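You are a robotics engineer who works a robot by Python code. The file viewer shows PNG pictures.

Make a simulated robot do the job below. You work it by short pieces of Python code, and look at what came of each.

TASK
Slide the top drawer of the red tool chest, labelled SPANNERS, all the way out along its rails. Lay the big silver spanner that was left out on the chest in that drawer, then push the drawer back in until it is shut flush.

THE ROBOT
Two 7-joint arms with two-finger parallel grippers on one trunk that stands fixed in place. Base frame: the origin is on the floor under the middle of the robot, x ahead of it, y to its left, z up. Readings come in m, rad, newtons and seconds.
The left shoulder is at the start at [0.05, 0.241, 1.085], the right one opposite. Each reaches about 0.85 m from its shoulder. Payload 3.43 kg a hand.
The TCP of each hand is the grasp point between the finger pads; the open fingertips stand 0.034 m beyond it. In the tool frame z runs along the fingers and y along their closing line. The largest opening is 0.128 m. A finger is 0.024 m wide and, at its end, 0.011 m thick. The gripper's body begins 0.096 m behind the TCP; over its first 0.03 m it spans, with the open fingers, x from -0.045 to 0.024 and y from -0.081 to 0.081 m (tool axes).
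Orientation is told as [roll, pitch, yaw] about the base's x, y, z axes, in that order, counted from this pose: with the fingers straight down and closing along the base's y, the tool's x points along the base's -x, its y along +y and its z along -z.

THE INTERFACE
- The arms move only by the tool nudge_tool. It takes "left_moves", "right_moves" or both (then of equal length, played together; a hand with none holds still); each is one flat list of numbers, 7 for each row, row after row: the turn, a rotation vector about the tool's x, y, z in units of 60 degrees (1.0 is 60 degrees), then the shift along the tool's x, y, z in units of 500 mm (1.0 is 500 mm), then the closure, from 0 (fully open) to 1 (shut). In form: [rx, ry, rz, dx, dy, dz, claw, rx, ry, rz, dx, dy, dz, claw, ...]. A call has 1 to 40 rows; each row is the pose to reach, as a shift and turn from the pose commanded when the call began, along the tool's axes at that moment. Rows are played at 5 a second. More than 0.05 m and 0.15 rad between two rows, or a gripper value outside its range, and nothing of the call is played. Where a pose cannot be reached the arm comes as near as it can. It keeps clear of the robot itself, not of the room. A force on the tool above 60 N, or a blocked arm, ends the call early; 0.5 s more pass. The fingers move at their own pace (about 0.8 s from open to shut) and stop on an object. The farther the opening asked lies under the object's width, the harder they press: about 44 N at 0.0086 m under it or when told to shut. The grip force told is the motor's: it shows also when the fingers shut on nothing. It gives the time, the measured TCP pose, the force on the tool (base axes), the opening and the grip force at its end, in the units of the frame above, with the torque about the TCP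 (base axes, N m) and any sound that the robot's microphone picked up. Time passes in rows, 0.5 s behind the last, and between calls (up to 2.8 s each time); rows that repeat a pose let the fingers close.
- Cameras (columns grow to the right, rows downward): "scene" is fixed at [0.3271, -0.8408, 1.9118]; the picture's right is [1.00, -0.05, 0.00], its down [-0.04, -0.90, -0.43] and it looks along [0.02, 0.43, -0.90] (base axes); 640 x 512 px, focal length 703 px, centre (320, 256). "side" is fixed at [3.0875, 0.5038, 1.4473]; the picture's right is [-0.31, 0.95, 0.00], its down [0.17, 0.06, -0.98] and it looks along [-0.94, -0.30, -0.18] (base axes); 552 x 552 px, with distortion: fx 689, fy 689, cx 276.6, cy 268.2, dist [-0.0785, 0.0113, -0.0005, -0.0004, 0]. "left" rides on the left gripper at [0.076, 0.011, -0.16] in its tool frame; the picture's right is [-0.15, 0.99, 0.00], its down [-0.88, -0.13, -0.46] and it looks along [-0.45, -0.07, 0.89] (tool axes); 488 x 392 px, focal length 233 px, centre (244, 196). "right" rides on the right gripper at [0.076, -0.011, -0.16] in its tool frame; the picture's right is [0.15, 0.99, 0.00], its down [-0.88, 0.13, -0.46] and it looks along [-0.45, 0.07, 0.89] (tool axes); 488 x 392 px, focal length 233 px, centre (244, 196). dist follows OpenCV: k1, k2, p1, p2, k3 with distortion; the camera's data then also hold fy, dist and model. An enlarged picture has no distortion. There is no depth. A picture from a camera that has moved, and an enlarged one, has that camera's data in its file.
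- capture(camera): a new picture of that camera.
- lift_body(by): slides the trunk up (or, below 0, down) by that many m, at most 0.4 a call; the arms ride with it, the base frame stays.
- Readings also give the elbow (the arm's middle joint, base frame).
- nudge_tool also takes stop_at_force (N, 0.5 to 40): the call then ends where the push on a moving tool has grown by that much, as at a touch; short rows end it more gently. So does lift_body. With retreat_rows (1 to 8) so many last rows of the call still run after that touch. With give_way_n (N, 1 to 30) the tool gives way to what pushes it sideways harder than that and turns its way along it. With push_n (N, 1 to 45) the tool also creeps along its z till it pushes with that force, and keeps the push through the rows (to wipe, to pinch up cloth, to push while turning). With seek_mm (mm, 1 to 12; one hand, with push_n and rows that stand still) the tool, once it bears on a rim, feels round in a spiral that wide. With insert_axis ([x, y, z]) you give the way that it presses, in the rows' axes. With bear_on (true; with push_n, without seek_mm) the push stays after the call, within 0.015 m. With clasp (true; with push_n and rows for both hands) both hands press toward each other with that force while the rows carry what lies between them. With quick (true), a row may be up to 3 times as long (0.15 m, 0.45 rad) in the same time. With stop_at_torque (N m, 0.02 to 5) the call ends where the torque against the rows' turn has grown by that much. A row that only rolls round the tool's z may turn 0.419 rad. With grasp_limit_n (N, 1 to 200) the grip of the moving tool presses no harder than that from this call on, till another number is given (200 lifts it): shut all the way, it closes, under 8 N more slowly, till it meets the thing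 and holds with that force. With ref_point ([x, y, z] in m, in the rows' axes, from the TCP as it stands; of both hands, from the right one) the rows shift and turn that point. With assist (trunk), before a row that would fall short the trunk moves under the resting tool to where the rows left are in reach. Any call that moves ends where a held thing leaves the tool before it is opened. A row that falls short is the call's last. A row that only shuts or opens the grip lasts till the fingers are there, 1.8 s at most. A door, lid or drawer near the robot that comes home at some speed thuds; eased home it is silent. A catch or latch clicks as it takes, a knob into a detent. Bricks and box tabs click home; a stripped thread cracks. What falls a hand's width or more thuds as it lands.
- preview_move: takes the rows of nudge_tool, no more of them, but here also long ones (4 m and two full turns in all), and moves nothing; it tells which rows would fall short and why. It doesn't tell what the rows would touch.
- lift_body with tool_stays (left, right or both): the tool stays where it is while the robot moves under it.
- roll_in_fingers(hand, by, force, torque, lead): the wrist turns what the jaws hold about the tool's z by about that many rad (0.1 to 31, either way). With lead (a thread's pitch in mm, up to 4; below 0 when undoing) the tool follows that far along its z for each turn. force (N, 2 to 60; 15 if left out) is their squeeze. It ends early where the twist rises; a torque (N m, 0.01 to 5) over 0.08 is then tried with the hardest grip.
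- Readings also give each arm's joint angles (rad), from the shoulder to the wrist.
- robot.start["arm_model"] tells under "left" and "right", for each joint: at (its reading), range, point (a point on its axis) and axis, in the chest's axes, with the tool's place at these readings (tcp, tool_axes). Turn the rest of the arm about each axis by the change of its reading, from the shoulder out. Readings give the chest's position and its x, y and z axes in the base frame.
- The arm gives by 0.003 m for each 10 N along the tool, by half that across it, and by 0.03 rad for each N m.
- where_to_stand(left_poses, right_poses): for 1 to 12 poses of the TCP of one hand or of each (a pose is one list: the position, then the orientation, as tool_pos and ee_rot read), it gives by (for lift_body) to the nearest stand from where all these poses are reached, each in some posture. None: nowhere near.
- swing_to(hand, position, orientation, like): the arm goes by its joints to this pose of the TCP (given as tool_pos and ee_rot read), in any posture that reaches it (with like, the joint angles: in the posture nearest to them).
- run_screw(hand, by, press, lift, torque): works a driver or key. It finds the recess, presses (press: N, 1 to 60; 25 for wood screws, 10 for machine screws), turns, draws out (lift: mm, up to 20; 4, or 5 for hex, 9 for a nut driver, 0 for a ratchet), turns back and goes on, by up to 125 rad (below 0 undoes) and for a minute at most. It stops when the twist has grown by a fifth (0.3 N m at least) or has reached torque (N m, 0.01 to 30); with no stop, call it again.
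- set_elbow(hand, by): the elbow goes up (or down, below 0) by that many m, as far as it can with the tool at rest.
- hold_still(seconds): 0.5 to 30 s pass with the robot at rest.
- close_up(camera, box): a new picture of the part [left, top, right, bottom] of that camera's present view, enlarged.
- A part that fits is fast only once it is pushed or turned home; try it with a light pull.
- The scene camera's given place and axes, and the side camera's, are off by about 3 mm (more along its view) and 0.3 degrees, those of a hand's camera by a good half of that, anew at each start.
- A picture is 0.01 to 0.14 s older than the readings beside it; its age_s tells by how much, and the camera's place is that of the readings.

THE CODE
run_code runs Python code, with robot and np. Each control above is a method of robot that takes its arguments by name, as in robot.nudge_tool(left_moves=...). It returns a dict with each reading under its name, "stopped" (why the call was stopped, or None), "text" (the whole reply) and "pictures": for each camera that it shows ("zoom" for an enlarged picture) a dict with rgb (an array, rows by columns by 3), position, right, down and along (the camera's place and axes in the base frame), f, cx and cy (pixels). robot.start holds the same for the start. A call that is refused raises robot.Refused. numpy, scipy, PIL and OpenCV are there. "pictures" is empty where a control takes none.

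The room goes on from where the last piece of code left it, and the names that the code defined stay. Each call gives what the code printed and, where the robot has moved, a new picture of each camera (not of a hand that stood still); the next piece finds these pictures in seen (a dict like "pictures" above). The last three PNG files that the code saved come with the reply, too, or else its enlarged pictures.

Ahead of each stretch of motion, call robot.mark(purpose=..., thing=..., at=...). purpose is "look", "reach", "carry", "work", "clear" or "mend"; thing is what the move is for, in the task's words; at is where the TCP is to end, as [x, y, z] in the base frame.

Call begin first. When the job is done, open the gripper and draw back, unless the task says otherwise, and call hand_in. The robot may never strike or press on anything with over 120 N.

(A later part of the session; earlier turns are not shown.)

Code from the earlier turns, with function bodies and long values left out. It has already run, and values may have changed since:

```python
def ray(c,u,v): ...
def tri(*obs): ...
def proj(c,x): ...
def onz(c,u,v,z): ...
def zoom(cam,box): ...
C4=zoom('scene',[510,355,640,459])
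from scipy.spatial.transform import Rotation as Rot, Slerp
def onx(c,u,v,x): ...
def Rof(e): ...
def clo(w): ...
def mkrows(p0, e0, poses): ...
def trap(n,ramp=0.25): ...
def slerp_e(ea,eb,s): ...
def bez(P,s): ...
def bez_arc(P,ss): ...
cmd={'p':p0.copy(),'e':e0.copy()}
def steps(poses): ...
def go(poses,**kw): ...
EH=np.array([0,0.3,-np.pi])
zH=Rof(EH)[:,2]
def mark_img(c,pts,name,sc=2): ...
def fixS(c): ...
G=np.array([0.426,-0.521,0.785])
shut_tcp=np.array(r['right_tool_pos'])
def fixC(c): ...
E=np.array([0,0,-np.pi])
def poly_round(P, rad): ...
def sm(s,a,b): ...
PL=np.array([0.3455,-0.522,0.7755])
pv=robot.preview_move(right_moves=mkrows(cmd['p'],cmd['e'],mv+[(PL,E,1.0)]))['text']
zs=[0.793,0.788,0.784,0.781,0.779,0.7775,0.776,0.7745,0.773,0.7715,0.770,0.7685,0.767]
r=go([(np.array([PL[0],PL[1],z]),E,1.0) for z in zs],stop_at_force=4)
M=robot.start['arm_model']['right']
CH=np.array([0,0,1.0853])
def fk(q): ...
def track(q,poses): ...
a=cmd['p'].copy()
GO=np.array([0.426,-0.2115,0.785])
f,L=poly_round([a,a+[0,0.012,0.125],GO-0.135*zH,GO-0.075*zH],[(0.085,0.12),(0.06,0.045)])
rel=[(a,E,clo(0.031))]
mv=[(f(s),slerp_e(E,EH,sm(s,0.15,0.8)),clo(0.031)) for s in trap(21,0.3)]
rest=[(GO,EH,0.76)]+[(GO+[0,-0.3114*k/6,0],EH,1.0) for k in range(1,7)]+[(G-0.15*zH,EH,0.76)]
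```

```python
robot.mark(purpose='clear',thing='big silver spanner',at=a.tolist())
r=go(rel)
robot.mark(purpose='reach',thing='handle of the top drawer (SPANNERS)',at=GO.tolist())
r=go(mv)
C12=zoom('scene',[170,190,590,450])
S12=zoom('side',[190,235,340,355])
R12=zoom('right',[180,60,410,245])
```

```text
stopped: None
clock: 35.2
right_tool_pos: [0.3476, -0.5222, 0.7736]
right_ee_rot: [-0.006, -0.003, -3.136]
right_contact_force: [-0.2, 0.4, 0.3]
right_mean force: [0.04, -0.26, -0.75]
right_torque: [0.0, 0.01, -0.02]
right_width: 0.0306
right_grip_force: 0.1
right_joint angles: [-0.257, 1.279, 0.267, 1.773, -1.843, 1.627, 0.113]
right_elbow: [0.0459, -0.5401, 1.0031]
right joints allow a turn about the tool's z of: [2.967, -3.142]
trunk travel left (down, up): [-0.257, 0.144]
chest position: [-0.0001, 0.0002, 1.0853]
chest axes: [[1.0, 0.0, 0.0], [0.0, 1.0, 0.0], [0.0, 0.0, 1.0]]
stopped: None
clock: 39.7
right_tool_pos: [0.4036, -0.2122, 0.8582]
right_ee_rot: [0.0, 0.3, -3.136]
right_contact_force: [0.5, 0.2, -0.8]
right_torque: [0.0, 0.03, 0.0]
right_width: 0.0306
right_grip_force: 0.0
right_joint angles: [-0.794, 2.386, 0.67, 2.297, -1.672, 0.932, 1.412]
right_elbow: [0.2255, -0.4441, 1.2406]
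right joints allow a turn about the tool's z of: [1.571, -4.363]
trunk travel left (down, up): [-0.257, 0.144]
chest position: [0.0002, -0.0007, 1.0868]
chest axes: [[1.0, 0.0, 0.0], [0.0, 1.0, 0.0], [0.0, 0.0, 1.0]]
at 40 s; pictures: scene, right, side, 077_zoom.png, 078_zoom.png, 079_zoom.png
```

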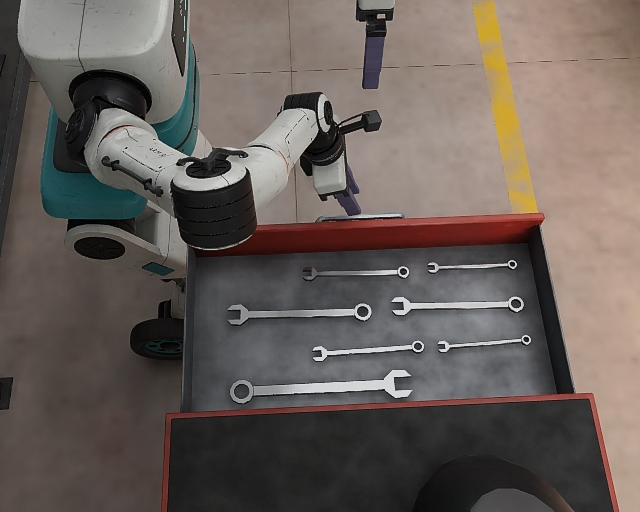

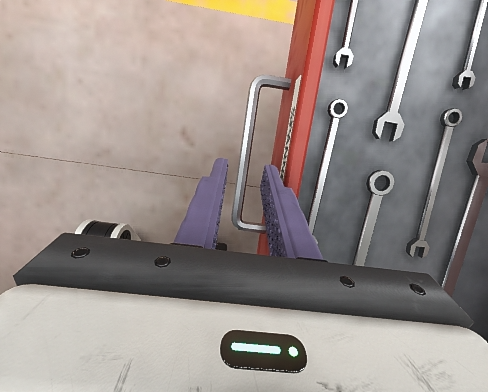

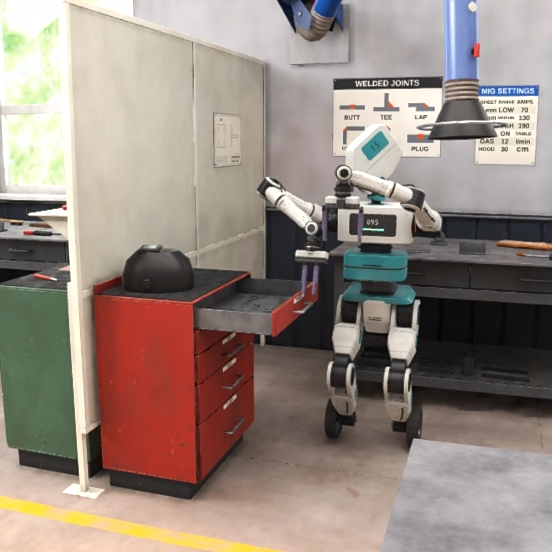

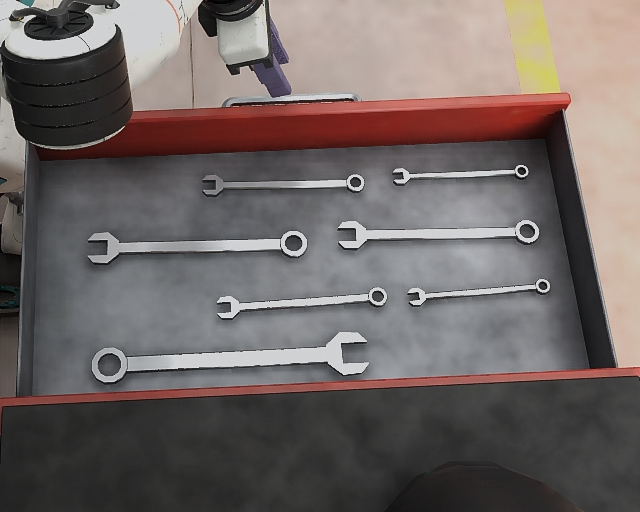

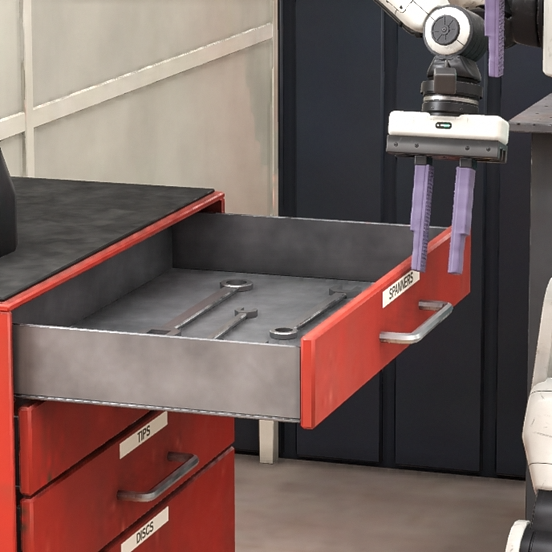

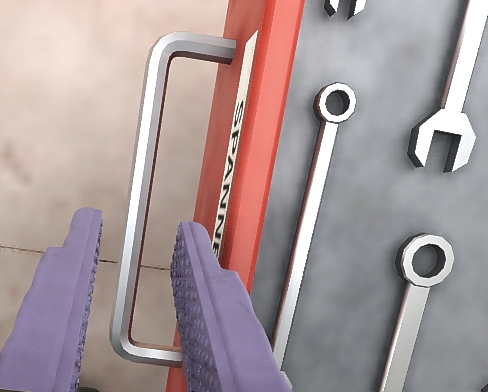

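```python
GO=np.array([0.426,-0.2105,0.785]);a=cmd['p'].copy()
r=go([(a+(GO-a)*s,EH,clo(0.031)) for s in trap(7,0.35)]+[(GO,EH,1.0)])
if not r['stopped'] and 0.009<r['right_width']<0.014 and np.linalg.norm(r['right_contact_force'])<12:
    robot.mark(purpose='work',thing='top drawer (SPANNERS): push it shut flush',at=[0.426,-0.523,0.785])
    r=go([(GO+np.array([0,-0.290*s,0]),EH,1.0) for s in trap(22,0.25)])
    if not r['stopped'] and np.linalg.norm(r['right_contact_force'])<15:
        a=cmd['p'].copy()
        r=go([(a+np.array([0,-0.003*(i+1),0]),EH,1.0) for i in range(14)],stop_at_force=12)
print('from shut',np.array(r['right_tool_pos'])-shut_tcp)
C13=zoom('scene',[510,355,640,459]);C14=zoom('scene',[155,360,285,464]);S13=zoom('side',[160,240,280,360])
```

```text
stopped: None
clock: 42.2
right_tool_pos: [0.4271, -0.2117, 0.7853]
right_ee_rot: [0.005, 0.298, -3.141]
right_contact_force: [-0.1, -4.1, 1.1]
right_torque: [-0.1, -0.01, 0.04]
right_width: 0.0114
right_grip_force: 43.2
right_joint angles: [-1.019, 2.471, 0.627, 2.178, -1.895, 0.826, 1.536]
right_elbow: [0.2705, -0.422, 1.2039]
right joints allow a turn about the tool's z of: [1.396, -4.538]
trunk travel left (down, up): [-0.257, 0.144]
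chest position: [0.0002, -0.0009, 1.0868]
chest axes: [[1.0, 0.0, 0.0001], [0.0, 1.0, 0.0002], [-0.0001, -0.0002, 1.0]]
stopped: None
clock: 47.0
right_tool_pos: [0.4272, -0.4977, 0.7858]
right_ee_rot: [-0.013, 0.296, 3.14]
right_contact_force: [-1.1, 4.4, 1.2]
right_torque: [0.27, 0.01, -0.06]
right_width: 0.0115
right_grip_force: 44.1
right_joint angles: [-0.316, 1.724, -0.047, 1.803, -1.581, 0.892, 0.278]
right_elbow: [0.0848, -0.5489, 1.124]
right joints allow a turn about the tool's z of: [2.793, -3.142]
trunk travel left (down, up): [-0.257, 0.144]
chest position: [0.0, -0.0005, 1.0865]
chest axes: [[1.0, 0.0, 0.0002], [0.0, 1.0, -0.0003], [-0.0002, 0.0003, 1.0]]
stopped: stopped in row 11 (right hand): the force on the tool changed by as much as was asked; the commanded pose now lies on the row's line, as far along as the tool got
clock: 49.7
right_tool_pos: [0.4259, -0.5235, 0.785]
right_ee_rot: [-0.011, 0.3, 3.14]
right_contact_force: [0.1, 2.4, 0.2]
right_torque: [0.03, -0.43, 0.01]
right_width: 0.0115
right_grip_force: 44.7
right_joint angles: [-0.232, 1.709, -0.129, 1.731, -1.534, 0.897, 0.176]
right_elbow: [0.0759, -0.5464, 1.1175]
right joints allow a turn about the tool's z of: [2.793, -3.142]
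trunk travel left (down, up): [-0.257, 0.144]
chest position: [0.0002, -0.0006, 1.0865]
chest axes: [[1.0, 0.0, 0.0], [0.0, 1.0, -0.0002], [0.0, 0.0002, 1.0]]
heard: click
stopped in row 11 (right hand): the force on the tool changed by as much as was asked; the commanded pose now lies on the row's line, as far along as the tool got
from shut [-0.0019 -0.0004 -0.0008]
at 50 s; pictures: scene, right, side, 084_zoom.png, 085_zoom.png, 086_zoom.png
```

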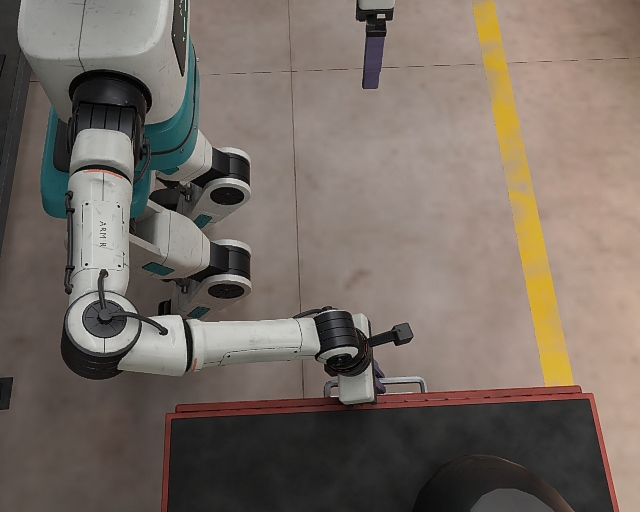

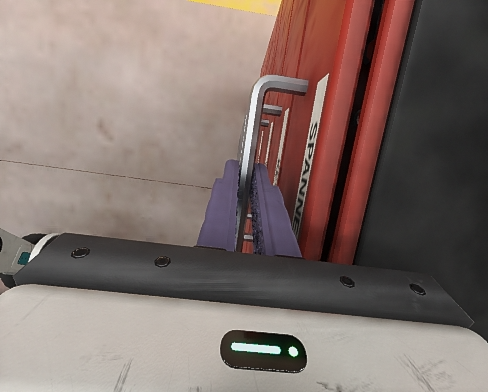

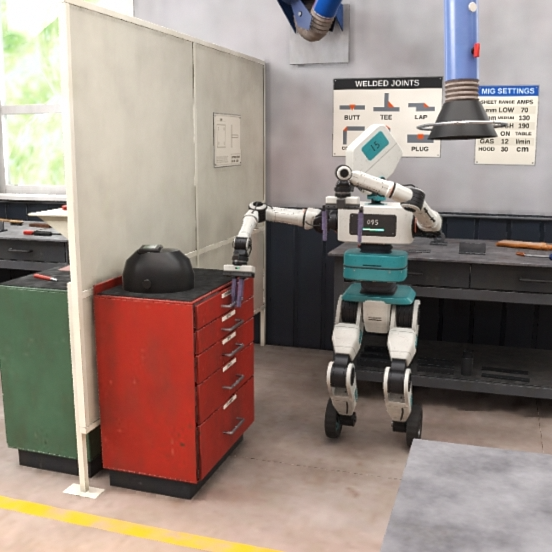

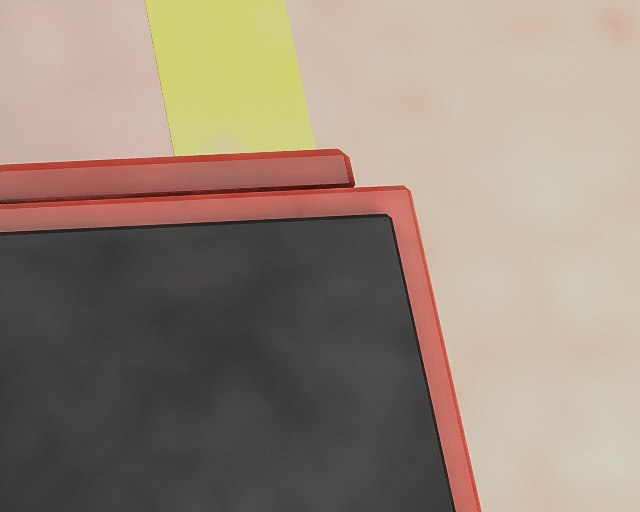

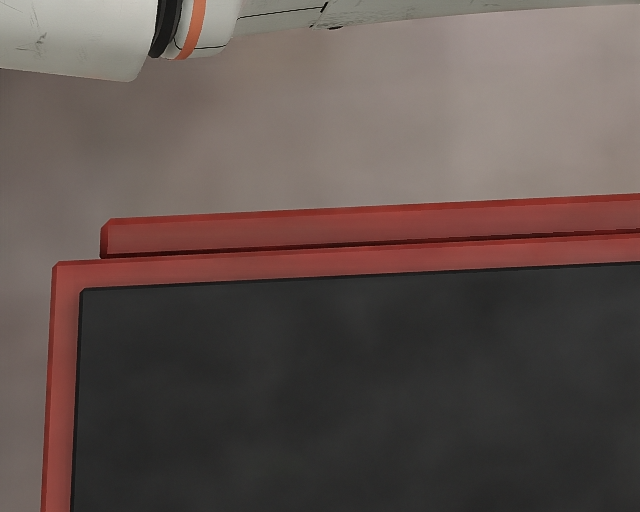

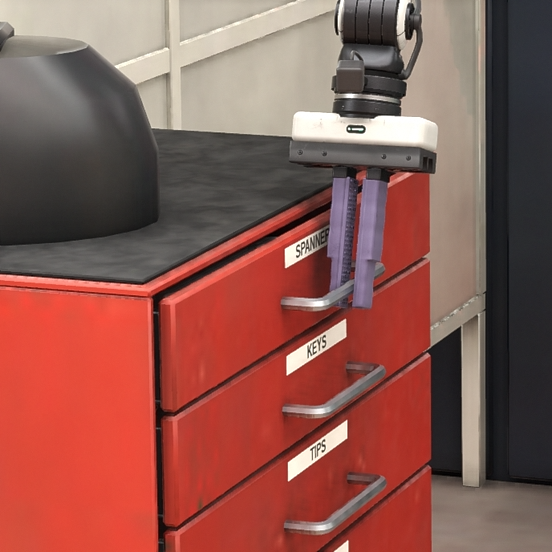

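```python
cmd['p']=np.array([0.426,-0.5245,0.785]);cmd['e']=EH.copy()
a=cmd['p'].copy();END=np.array([0.385,-0.44,1.0])
f,L=poly_round([a,a-0.13*zH+[0,0.006,0],END],[(0.06,0.06)])
rel=[(a,EH,clo(0.028))]
mv=[(f(s),EH,clo(0.028+0.1*sm(s,0.5,0.97))) for s in trap(13,0.3)]
pv=robot.preview_move(right_moves=mkrows(cmd['p'],cmd['e'],rel+mv))['text'];print(pv,steps(rel+mv))
if 'every row' in pv:
    robot.mark(purpose='clear',thing='handle of the top drawer (SPANNERS)',at=END.tolist())
    r=go(rel+mv)
C15=zoom('scene',[510,355,640,459]);S15=zoom('side',[160,240,280,360]);S16=zoom('side',[80,230,220,370])
def edge(c,u0,u1,v0,v1):
    g=c['rgb'][v0:v1,u0:u1,1].astype(float).mean(1);d=np.abs(np.diff(g));d[d<0.3*d.max()]=0
    return v0+(d*np.arange(len(d))).sum()/d.sum()
print('front edge row, start and now',edge(C4,40,60,150,170),edge(C15,40,60,150,170))
```

```text
every row is in reach (np.float64(0.024113154788518523), 0.0)
stopped: None
clock: 53.3
right_tool_pos: [0.3877, -0.4394, 1.0006]
right_ee_rot: [0.002, 0.3, -3.139]
right_contact_force: [-0.5, 0.0, -0.3]
right_torque: [-0.02, 0.01, 0.01]
right_width: 0.128
right_grip_force: 0.0
right_joint angles: [0.255, 2.21, -0.213, 2.012, -1.049, 1.107, 0.26]
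right_elbow: [0.0258, -0.4939, 1.2664]
right joints allow a turn about the tool's z of: [2.967, -3.316]
trunk travel left (down, up): [-0.257, 0.144]
chest position: [0.0002, -0.0008, 1.0865]
chest axes: [[1.0, 0.0, 0.0], [0.0, 1.0, 0.0001], [0.0, -0.0001, 1.0]]
front edge row, start and now 162.7423117709438 162.73903818953323
at 53 s; pictures: scene, right, side, 090_zoom.png, 091_zoom.png, 092_zoom.png
```

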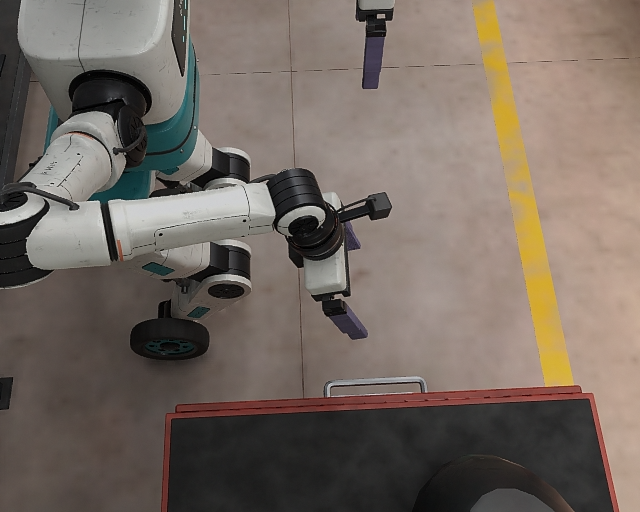

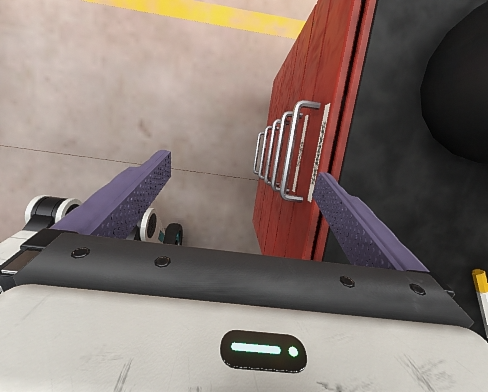

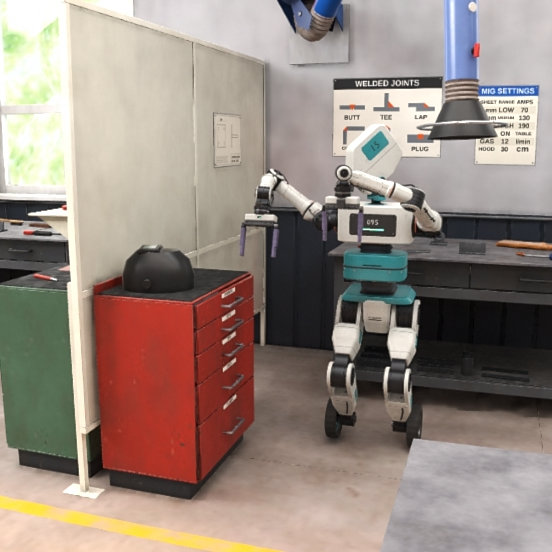

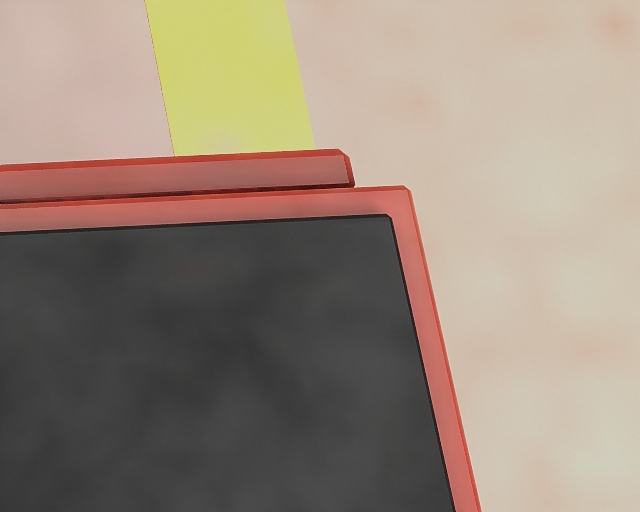

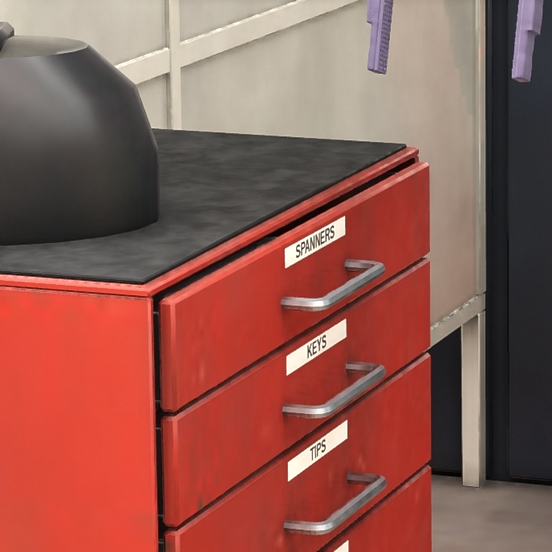

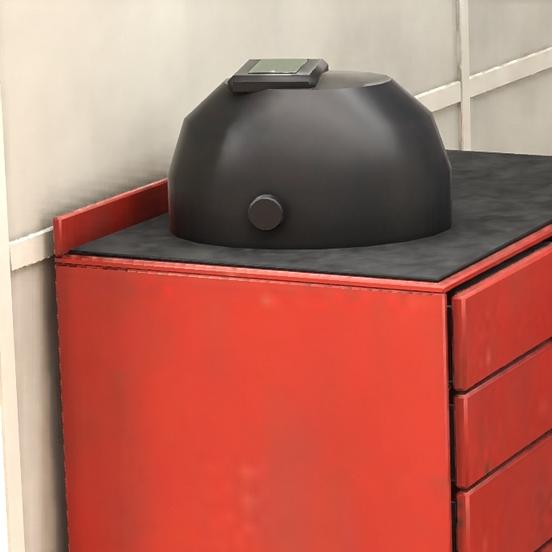

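Request:
hand_in()

```text
Handed in.
```

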